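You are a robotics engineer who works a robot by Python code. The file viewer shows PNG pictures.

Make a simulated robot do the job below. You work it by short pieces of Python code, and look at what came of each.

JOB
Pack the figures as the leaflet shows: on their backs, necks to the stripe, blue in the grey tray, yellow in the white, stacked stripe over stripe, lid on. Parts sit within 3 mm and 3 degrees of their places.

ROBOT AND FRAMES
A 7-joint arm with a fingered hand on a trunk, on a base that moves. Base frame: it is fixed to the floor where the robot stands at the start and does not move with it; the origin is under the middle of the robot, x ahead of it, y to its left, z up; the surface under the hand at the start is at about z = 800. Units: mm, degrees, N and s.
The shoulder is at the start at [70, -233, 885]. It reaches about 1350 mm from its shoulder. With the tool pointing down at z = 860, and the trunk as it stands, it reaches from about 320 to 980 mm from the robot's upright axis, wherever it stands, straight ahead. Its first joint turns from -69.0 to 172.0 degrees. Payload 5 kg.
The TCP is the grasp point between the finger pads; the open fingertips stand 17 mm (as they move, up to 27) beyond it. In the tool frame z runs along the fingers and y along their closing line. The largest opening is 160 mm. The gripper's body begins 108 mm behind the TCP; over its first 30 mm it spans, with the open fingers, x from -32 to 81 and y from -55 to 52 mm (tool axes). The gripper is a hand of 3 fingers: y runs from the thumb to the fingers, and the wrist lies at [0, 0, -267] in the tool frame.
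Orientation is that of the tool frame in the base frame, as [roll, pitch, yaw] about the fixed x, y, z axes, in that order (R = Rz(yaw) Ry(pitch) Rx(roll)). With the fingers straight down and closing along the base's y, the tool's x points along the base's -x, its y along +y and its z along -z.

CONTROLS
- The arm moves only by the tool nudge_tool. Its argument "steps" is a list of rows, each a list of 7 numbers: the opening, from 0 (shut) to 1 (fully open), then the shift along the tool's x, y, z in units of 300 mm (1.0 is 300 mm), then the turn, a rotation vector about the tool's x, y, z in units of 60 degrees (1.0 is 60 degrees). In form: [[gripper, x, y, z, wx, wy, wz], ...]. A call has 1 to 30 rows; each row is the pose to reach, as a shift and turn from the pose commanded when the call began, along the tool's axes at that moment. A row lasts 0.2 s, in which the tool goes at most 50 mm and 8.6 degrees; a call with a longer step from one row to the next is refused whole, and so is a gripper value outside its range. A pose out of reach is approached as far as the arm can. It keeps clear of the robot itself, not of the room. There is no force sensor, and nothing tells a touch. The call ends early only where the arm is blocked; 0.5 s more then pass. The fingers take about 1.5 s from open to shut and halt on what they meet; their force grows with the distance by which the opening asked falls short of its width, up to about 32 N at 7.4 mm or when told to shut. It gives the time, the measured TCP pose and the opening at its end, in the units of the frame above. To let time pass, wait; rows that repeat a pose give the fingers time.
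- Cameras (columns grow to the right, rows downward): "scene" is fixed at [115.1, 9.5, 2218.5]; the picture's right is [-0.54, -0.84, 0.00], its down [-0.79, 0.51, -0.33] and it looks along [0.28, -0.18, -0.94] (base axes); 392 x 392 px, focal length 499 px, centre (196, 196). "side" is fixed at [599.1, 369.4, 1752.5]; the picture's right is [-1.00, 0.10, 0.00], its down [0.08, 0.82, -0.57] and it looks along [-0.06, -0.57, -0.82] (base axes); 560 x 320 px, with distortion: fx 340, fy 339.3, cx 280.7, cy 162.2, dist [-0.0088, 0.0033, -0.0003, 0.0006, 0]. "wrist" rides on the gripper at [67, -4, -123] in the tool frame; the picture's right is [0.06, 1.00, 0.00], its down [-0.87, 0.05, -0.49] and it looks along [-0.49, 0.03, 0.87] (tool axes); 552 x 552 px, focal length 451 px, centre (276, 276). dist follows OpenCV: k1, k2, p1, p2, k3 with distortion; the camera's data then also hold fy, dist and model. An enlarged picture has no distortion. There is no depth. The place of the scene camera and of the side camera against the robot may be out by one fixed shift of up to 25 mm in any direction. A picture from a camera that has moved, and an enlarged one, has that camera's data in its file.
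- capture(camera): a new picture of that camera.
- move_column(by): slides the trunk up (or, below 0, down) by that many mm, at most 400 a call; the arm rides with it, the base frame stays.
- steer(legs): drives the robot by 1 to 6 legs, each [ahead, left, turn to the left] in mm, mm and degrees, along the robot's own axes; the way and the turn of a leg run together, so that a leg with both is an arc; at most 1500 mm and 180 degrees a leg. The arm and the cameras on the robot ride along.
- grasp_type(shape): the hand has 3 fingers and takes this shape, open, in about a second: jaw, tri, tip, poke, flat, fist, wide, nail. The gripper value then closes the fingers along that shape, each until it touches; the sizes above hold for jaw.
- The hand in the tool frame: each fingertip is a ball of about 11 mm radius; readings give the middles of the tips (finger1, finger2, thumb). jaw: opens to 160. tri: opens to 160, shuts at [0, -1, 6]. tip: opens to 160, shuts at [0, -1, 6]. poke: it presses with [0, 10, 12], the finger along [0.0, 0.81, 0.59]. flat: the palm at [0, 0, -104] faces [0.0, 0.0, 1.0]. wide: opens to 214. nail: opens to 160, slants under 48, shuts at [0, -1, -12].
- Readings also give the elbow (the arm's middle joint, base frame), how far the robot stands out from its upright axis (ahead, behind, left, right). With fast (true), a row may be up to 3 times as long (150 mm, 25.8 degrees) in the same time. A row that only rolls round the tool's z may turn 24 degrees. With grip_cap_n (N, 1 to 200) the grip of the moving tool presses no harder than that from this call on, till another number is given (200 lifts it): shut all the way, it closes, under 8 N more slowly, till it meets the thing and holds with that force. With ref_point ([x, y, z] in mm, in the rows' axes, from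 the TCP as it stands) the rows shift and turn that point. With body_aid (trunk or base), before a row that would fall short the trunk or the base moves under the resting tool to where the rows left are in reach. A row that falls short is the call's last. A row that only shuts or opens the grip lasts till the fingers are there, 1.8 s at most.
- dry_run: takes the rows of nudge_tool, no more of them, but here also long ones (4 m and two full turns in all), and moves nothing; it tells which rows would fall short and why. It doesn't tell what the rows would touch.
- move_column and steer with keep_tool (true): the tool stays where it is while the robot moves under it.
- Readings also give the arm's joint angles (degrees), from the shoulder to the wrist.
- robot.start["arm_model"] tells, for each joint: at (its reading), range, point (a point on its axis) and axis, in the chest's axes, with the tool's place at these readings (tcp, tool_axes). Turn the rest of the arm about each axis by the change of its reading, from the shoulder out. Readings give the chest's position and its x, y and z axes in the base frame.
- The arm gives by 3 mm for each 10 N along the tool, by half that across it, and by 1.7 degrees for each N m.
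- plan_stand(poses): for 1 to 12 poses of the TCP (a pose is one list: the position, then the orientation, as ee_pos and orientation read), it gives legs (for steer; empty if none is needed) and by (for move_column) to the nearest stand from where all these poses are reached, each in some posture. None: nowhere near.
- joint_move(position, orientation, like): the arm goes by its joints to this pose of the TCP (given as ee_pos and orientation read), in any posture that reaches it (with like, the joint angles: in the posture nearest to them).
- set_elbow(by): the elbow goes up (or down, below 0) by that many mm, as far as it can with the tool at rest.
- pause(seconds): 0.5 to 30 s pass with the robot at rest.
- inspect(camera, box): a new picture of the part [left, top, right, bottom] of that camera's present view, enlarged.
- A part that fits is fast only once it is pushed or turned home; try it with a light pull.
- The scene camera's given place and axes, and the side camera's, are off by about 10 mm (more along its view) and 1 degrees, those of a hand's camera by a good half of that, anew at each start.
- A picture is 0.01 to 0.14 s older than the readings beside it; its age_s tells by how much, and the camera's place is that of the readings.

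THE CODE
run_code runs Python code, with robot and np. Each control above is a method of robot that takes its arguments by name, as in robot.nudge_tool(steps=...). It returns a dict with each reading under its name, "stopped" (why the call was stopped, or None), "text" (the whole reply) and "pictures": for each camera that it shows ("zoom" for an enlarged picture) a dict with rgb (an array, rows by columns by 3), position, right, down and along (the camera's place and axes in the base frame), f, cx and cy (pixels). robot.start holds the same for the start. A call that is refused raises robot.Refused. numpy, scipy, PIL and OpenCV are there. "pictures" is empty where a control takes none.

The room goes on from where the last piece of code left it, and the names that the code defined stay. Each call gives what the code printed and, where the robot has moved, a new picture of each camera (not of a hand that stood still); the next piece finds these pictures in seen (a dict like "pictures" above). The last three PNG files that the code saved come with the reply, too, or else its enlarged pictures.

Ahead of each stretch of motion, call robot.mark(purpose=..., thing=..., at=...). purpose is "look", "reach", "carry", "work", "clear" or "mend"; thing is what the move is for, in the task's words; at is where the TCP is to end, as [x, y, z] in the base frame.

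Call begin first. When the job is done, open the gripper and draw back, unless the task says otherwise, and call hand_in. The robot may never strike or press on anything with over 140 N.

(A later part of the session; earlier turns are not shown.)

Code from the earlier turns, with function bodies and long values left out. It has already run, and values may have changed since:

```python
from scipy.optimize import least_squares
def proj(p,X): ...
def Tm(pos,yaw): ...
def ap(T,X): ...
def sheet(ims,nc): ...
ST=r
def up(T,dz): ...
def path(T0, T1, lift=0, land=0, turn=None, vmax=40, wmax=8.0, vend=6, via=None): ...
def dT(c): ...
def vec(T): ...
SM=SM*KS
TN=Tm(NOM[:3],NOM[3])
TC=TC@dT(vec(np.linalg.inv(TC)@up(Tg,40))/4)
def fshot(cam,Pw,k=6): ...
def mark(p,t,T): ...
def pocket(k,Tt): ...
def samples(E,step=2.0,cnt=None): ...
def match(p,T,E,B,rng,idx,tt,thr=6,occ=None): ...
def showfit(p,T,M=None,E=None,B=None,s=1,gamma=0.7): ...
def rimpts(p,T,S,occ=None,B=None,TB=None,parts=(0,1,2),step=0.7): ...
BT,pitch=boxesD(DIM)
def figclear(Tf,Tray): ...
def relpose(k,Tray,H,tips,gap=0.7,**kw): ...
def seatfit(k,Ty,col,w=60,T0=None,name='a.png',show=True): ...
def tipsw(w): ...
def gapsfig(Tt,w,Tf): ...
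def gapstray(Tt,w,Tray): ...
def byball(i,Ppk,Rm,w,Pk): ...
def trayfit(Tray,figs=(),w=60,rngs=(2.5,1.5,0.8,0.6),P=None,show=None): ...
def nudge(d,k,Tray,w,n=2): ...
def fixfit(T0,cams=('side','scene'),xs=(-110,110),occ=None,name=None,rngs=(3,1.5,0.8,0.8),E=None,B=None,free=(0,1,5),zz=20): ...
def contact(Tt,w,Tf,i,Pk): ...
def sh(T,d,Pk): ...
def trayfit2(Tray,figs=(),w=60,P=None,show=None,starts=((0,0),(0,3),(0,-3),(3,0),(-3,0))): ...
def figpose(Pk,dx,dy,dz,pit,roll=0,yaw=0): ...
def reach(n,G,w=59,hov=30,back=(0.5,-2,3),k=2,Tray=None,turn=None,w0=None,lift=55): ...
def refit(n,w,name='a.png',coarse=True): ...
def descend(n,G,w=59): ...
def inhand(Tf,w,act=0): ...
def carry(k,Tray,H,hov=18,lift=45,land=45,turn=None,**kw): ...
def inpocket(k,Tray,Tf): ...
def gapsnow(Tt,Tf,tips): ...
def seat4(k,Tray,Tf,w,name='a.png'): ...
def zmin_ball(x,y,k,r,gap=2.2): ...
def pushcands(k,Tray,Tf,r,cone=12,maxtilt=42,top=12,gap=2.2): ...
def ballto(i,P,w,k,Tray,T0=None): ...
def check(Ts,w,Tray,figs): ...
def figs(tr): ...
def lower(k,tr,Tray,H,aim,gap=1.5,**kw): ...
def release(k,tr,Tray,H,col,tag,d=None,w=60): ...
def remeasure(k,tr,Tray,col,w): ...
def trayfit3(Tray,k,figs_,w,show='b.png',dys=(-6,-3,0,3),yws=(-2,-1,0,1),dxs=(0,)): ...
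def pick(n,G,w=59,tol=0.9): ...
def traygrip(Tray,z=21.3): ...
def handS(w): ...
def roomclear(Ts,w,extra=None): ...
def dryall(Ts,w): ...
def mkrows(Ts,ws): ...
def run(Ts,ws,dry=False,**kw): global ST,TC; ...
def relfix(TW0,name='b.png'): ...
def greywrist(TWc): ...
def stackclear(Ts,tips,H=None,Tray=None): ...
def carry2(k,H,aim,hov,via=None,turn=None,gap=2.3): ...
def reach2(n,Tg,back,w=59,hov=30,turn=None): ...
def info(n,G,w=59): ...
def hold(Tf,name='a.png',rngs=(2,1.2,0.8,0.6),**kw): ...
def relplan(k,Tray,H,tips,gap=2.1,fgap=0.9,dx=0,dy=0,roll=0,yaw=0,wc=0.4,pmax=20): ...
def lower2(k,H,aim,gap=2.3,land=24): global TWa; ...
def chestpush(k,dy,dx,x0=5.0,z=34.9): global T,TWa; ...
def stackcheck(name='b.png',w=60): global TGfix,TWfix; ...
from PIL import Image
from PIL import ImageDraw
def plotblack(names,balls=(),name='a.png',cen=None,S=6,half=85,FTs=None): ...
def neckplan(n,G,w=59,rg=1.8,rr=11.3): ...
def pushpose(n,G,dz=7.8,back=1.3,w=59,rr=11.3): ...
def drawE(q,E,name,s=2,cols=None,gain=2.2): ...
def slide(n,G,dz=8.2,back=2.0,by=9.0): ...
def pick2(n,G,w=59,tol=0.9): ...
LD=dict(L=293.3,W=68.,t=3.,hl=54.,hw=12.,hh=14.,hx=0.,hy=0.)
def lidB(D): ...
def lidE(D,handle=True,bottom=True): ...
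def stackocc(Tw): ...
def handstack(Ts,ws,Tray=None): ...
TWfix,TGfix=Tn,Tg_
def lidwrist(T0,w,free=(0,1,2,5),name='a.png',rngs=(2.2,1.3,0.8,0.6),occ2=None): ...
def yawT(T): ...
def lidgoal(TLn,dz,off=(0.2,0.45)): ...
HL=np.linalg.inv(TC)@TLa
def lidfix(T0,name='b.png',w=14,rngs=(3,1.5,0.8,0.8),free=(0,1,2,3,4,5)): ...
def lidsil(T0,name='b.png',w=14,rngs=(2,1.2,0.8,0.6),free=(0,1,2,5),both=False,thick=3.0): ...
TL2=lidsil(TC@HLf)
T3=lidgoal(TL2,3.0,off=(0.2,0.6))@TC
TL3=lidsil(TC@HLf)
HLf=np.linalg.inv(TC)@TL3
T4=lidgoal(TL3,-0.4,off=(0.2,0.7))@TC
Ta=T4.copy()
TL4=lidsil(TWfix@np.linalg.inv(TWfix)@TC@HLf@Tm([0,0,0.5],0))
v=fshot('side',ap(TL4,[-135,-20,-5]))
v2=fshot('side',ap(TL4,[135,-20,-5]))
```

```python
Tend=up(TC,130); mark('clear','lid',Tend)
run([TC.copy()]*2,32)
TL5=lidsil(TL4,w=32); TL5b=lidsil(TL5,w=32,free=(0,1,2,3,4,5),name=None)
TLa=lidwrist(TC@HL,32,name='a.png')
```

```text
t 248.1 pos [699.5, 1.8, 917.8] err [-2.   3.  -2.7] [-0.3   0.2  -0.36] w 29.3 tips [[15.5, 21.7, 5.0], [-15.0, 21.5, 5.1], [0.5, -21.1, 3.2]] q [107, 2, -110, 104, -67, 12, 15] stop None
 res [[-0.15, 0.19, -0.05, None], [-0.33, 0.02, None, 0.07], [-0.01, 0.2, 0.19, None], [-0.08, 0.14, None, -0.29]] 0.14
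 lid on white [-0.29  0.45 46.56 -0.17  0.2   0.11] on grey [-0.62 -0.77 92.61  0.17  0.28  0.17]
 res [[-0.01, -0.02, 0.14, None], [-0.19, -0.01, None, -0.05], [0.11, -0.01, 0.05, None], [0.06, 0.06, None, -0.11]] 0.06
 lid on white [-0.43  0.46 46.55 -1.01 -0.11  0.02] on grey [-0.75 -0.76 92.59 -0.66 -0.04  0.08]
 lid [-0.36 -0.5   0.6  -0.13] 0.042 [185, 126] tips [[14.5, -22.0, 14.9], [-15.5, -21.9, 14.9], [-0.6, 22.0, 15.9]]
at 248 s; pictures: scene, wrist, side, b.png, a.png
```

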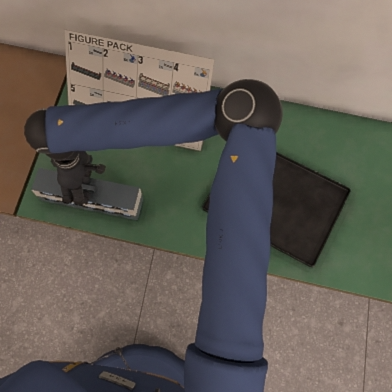

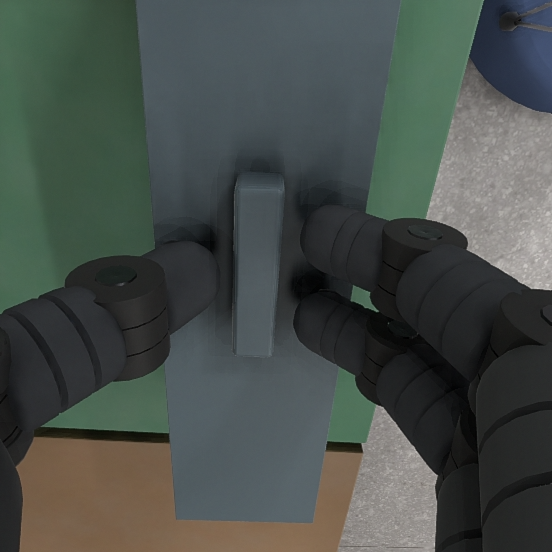

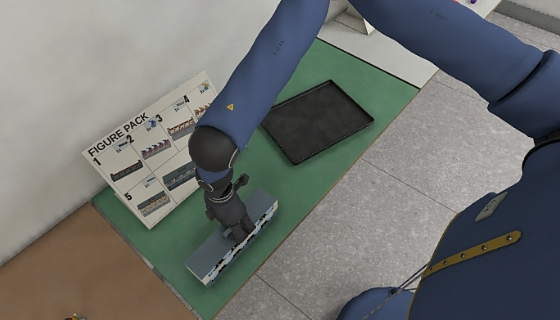

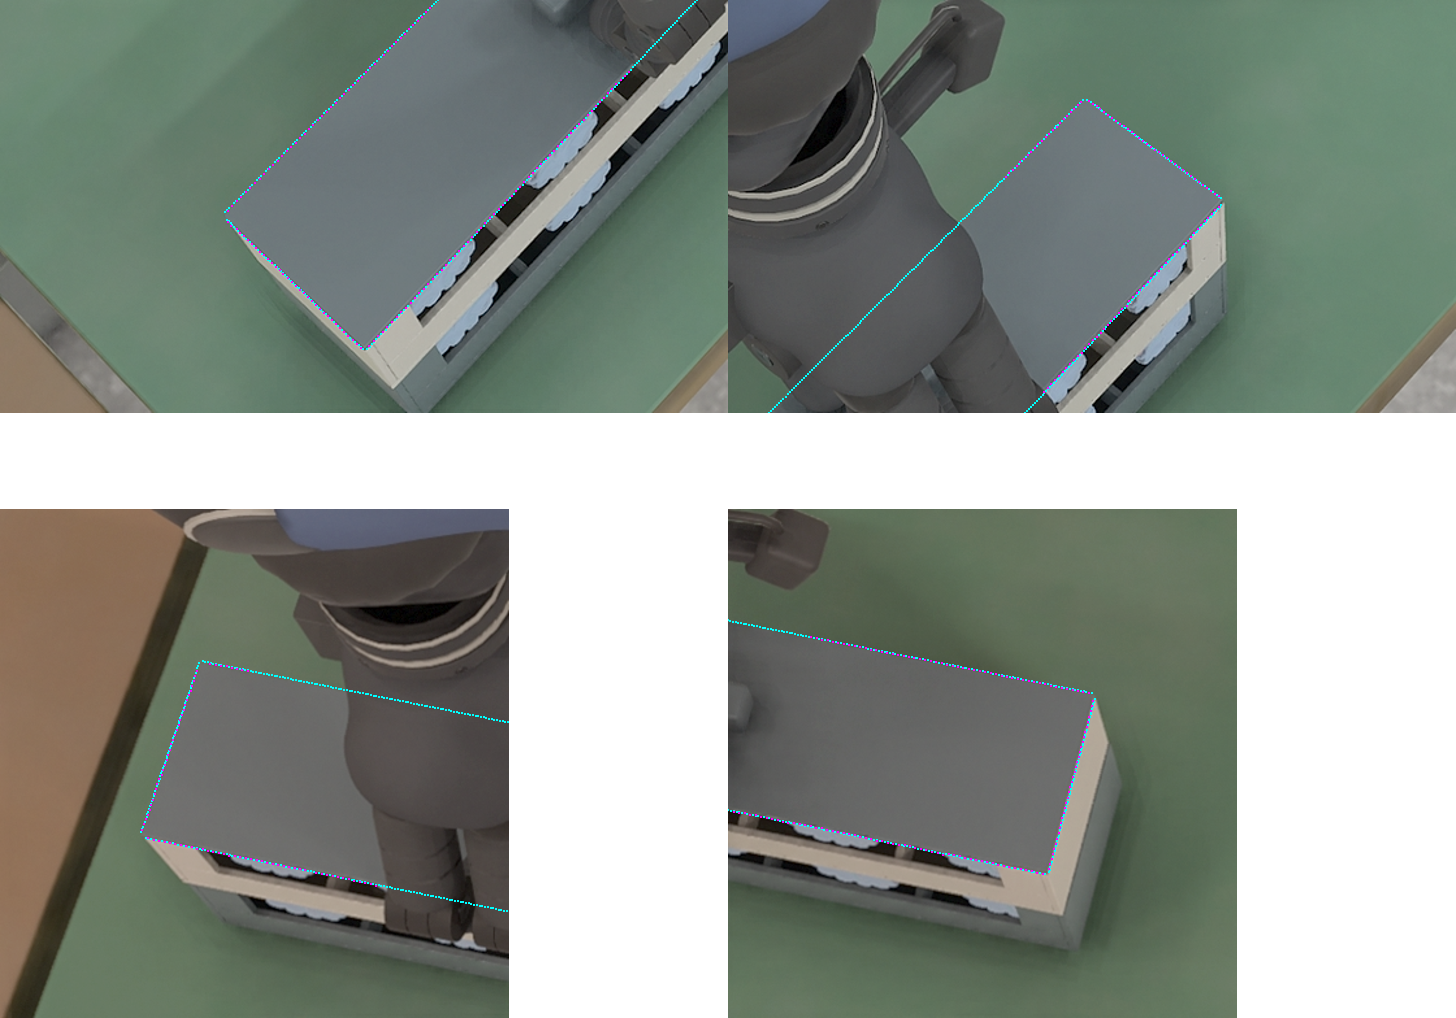

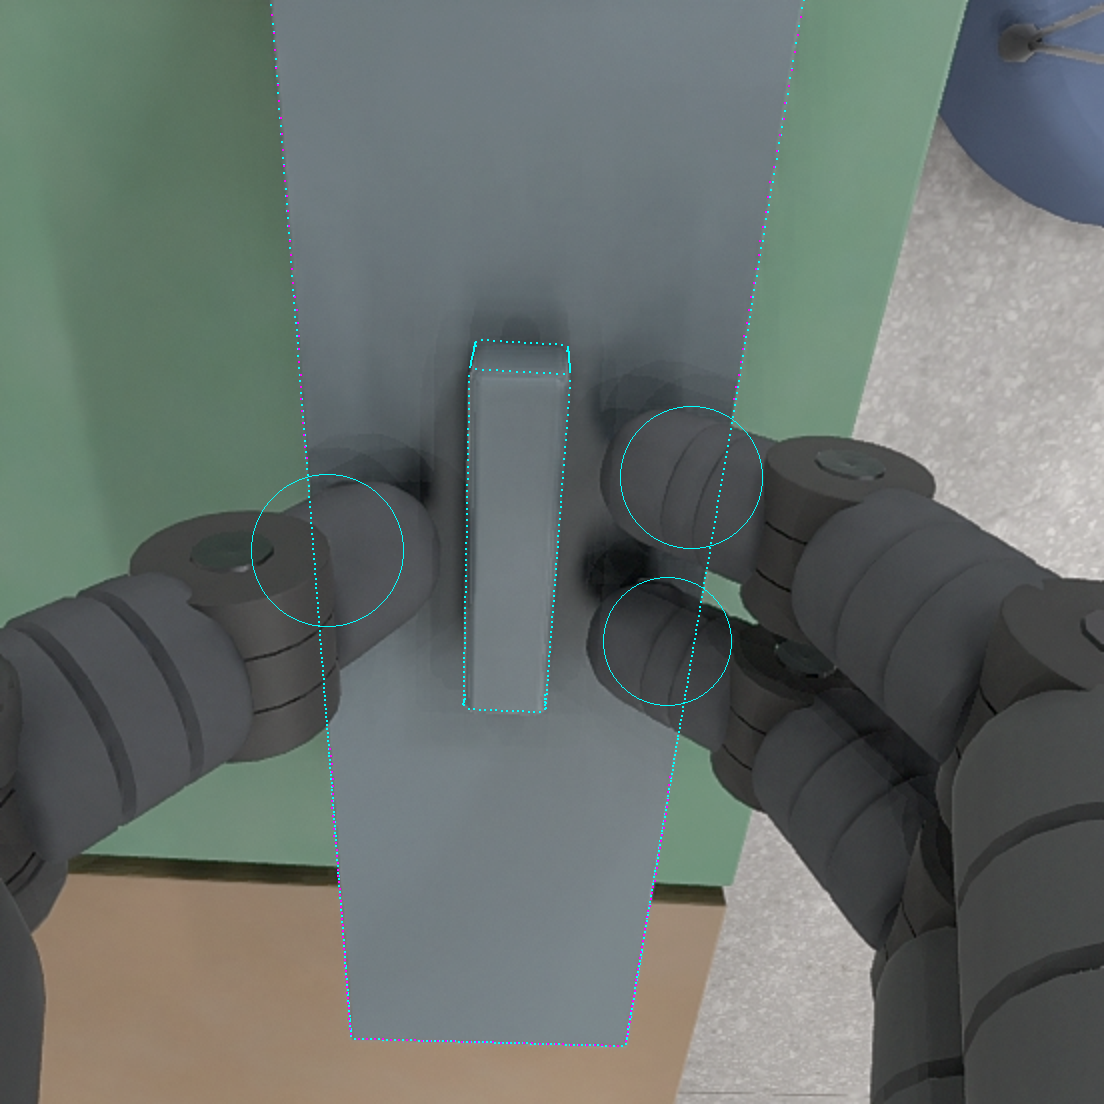

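```python
T0=TC.copy()
zs=[0,1.6,5,14,32,60,90,115,130]; ws=[21,21,21,21,30,55,80,100,110]
Ts=[up(T0,z) for z in zs]
roomclear(Ts,110); print(run(Ts,ws,dry=True))
run(Ts,ws)
TL6=lidsil(TL5,w=110); TL6b=lidsil(TL6,w=110,free=(0,1,2,3,4,5),name=None)
```

```text
leaflet 182 wall 354 rows 9
9 rows: every row is in reach
every row is in reach
t 251.0 pos [699.8, 1.8, 1048.9] err [-1.7  3.  -1.6] [-0.3   0.1  -0.36] w 100.6 tips [[15.0, 61.5, 6.3], [-14.5, 61.0, 6.8], [-0.1, -62.4, 5.4]] q [116, 4, -106, 105, -70, 22, 15] stop None
 res [[-0.15, 0.22, -0.07, None], [-0.38, -0.0, None, 0.07], [0.0, 0.19, 0.21, None], [-0.15, 0.14, None, -0.31]] 0.15
 lid on white [-0.19 -0.14 46.57 -0.17  0.2   0.05] on grey [-0.52 -1.36 92.62  0.17  0.28  0.11]
 res [[-0.01, -0.04, 0.11, None], [-0.16, -0.03, None, -0.05], [0.1, 0.09, 0.19, None], [0.03, 0.05, None, -0.09]] 0.08
 lid on white [-0.34 -0.2  46.76 -1.2  -0.09 -0.  ] on grey [-0.66 -1.43 92.81 -0.86 -0.02  0.06]
at 251 s; pictures: scene, wrist, side, b.png
```

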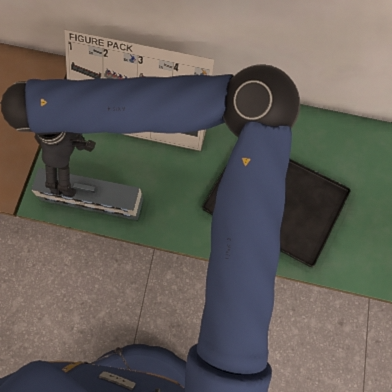

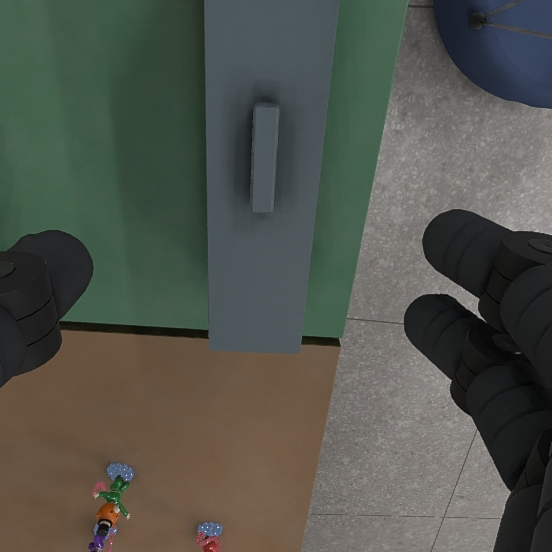

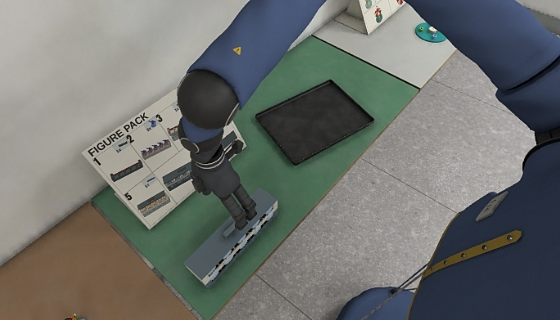

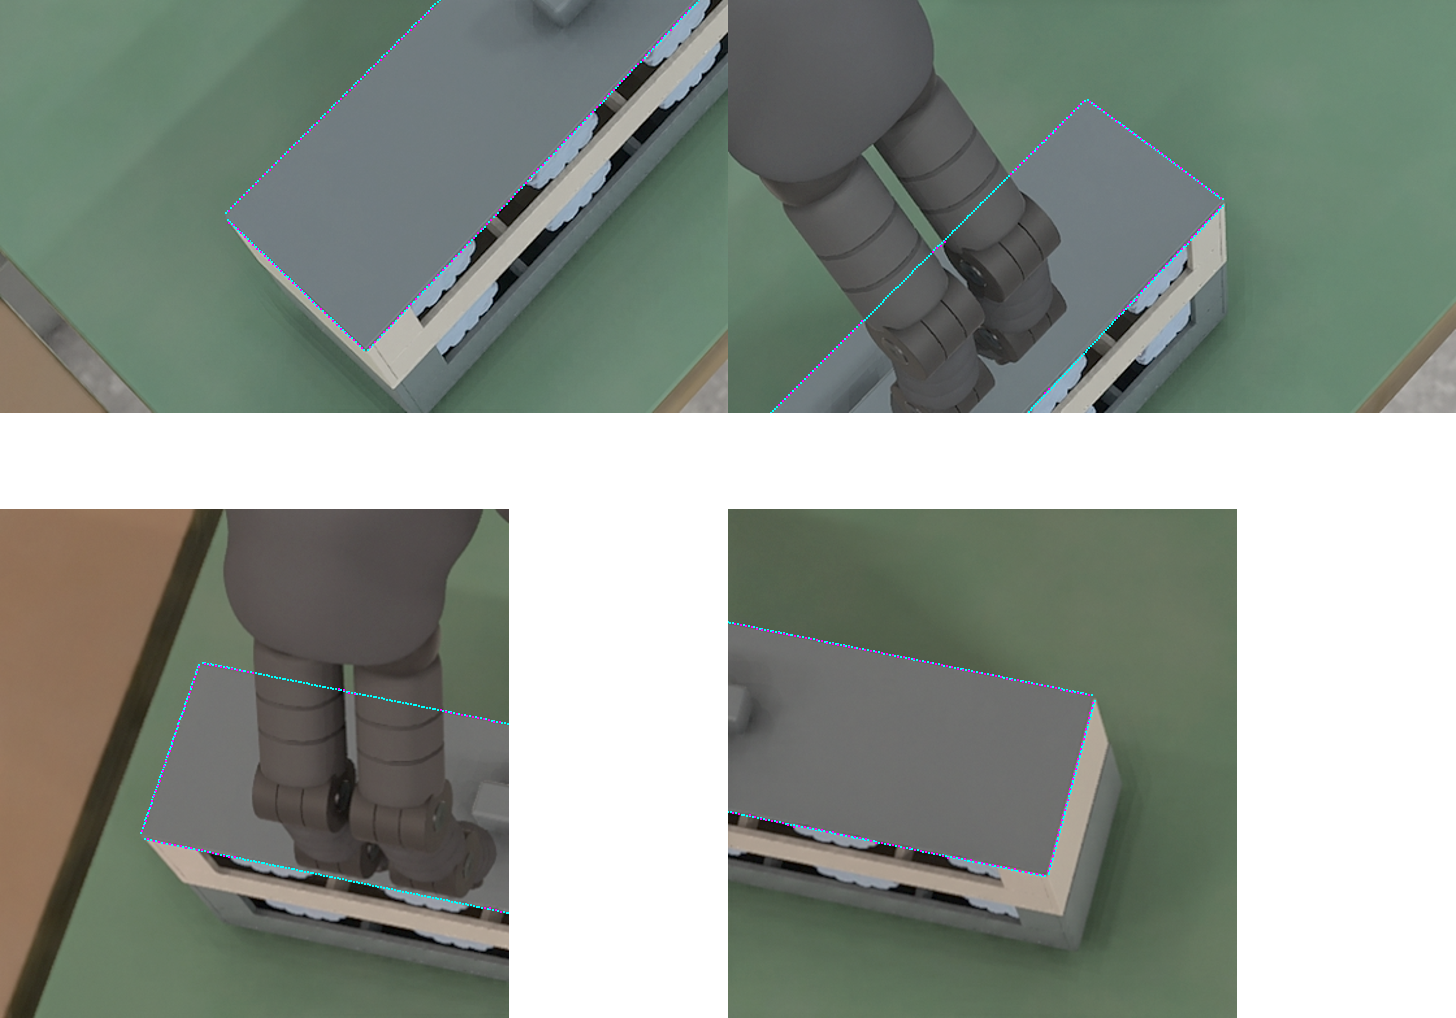

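```python
hS=handS(105); hocc=np.c_[ap(TC,hS[:,:3]),hS[:,3]]
BW=np.vstack([BT,[[-146.65,146.65,-34,34,46.5,49.5]]]); BG=np.vstack([BT,BT+np.array([-.5,-.5,-.9,-.9,46,46]),[[-146.65,146.65,-35,34,92.5,95.5]]])
Tw=fixfit(TWfix,free=(0,1,5),occ=hocc,xs=(-115,115),zz=0,rngs=(1.5,1,0.8),B=BW)
Tg=fixfit(TGfix,free=(0,1,5),occ=hocc,xs=(-115,115),zz=20,rngs=(1.5,1,0.8),B=BG)
print('white on grey',vec(np.linalg.inv(Tg)@Tw),'lid on white',vec(np.linalg.inv(Tw)@TL6),'lid on grey',vec(np.linalg.inv(Tg)@TL6))
# project the expected base outline of every figure to compare with what shows through the side windows
ims=[]
for x in (-75,75):
    v=fshot('side',ap(Tw,[x,-30,0])); s=2.2; im=Image.fromarray(np.clip((v['rgb']/255.)**0.7*255,0,255).astype(np.uint8)).resize((int(v['rgb'].shape[1]*s),int(v['rgb'].shape[0]*s)),Image.LANCZOS); d=ImageDraw.Draw(im)
    for Tr,B in ((Tw,BW),(Tg,BG)):
        for k in range(5):
            T0=pocket(k,Tr)@Tm([0,0,0.95],0)@TN
            idx,n3,Q=rimpts(v,T0,SM,occ=hocc,B=B,TB=Tr,parts=(1,2))
            for u in proj(v,Q)*s: d.ellipse([u[0]-1,u[1]-1,u[0]+1,u[1]+1],fill=(255,0,255))
    ims.append(np.array(im))
Image.fromarray(np.vstack(ims)).save('a.png')
now=robot.capture(camera='scene')['pictures']['scene']['rgb']; st=robot.start['pictures']['scene']['rgb']
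Image.fromarray(np.hstack([st,now])).resize((1568,784),Image.LANCZOS).save('b.png')
```

```text
fixed [-0.16  0.19  0.  ] 0.17 [345, 213, 138, 292]
 fixed [-0.02 -0.08  0.  ] 0.15 [312, 188, 217, 275]
white on grey [-0.53 -0.67 46.05  0.35  0.08  0.06] lid on white [-0.03 -0.33 46.57 -0.17  0.2   0.05] lid on grey [-0.5  -1.28 92.62  0.17  0.28  0.11]
at 251 s; pictures: a.png, b.png
```

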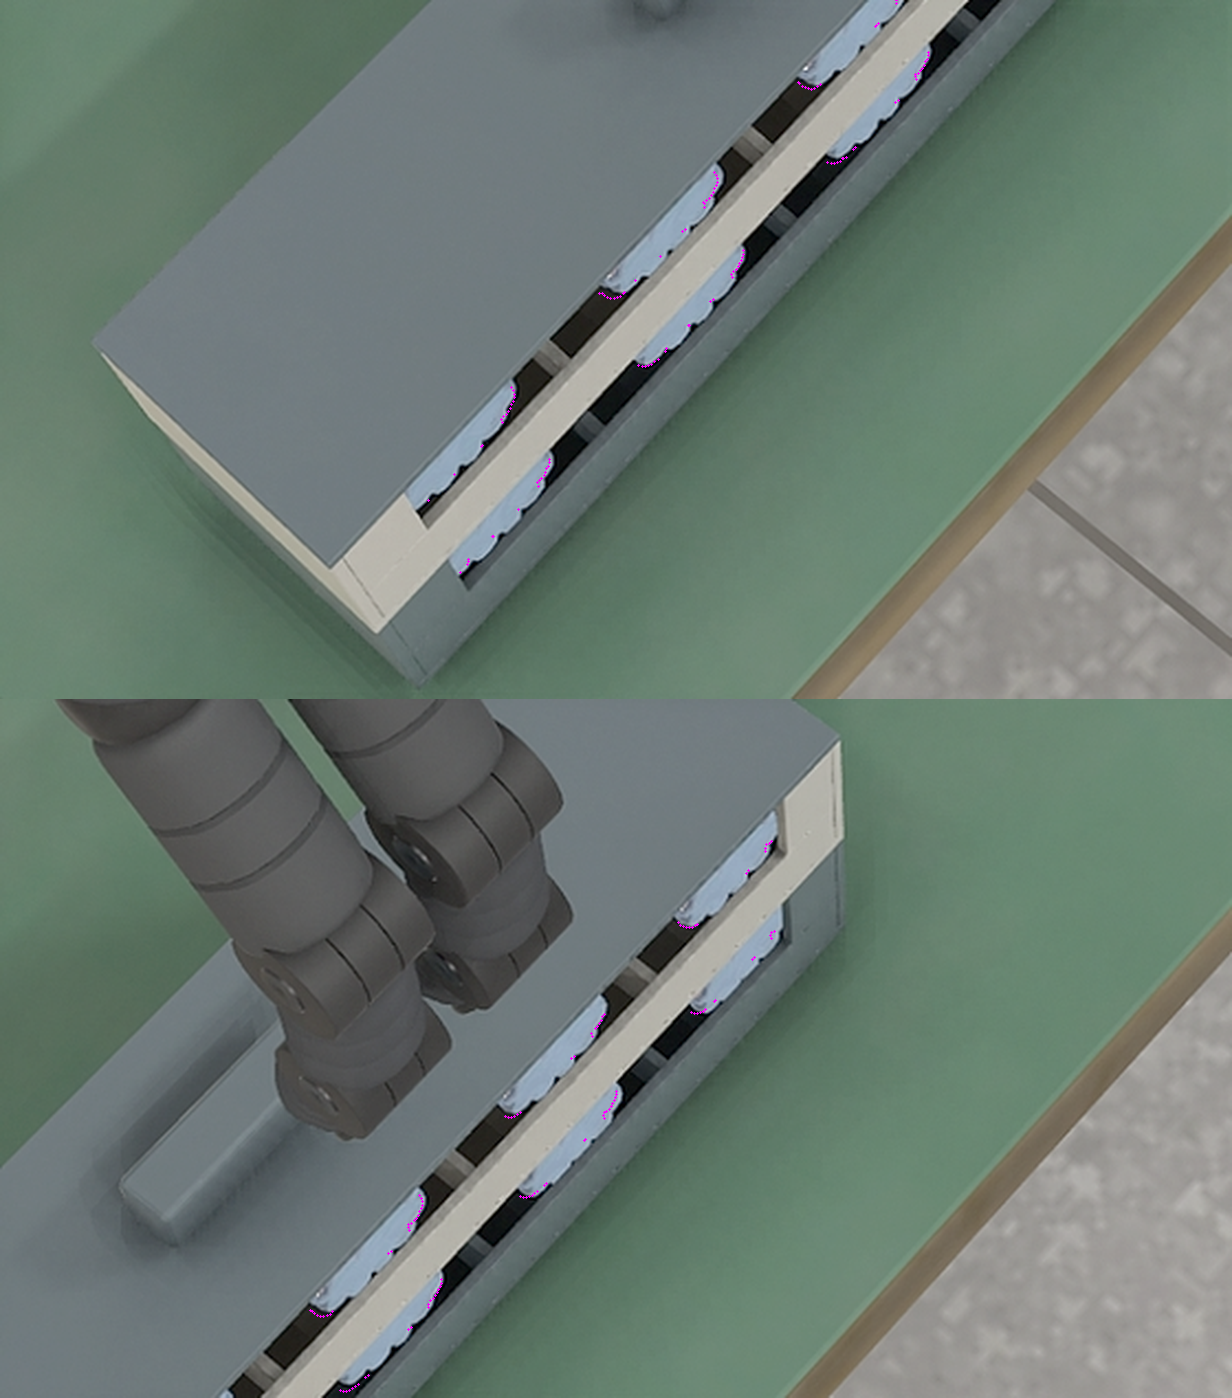

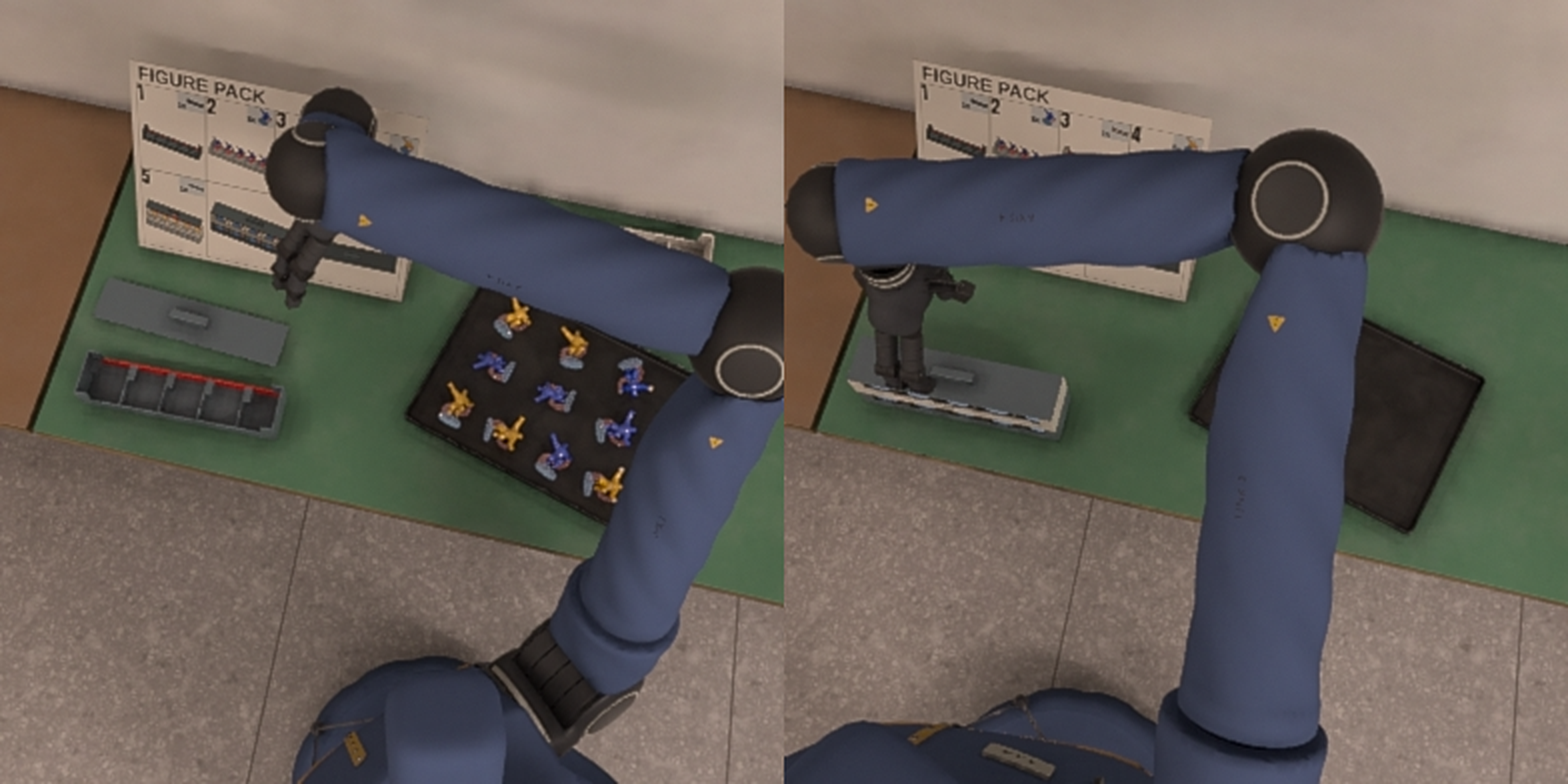

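Request:
hand_in()

```text
Handed in.
```

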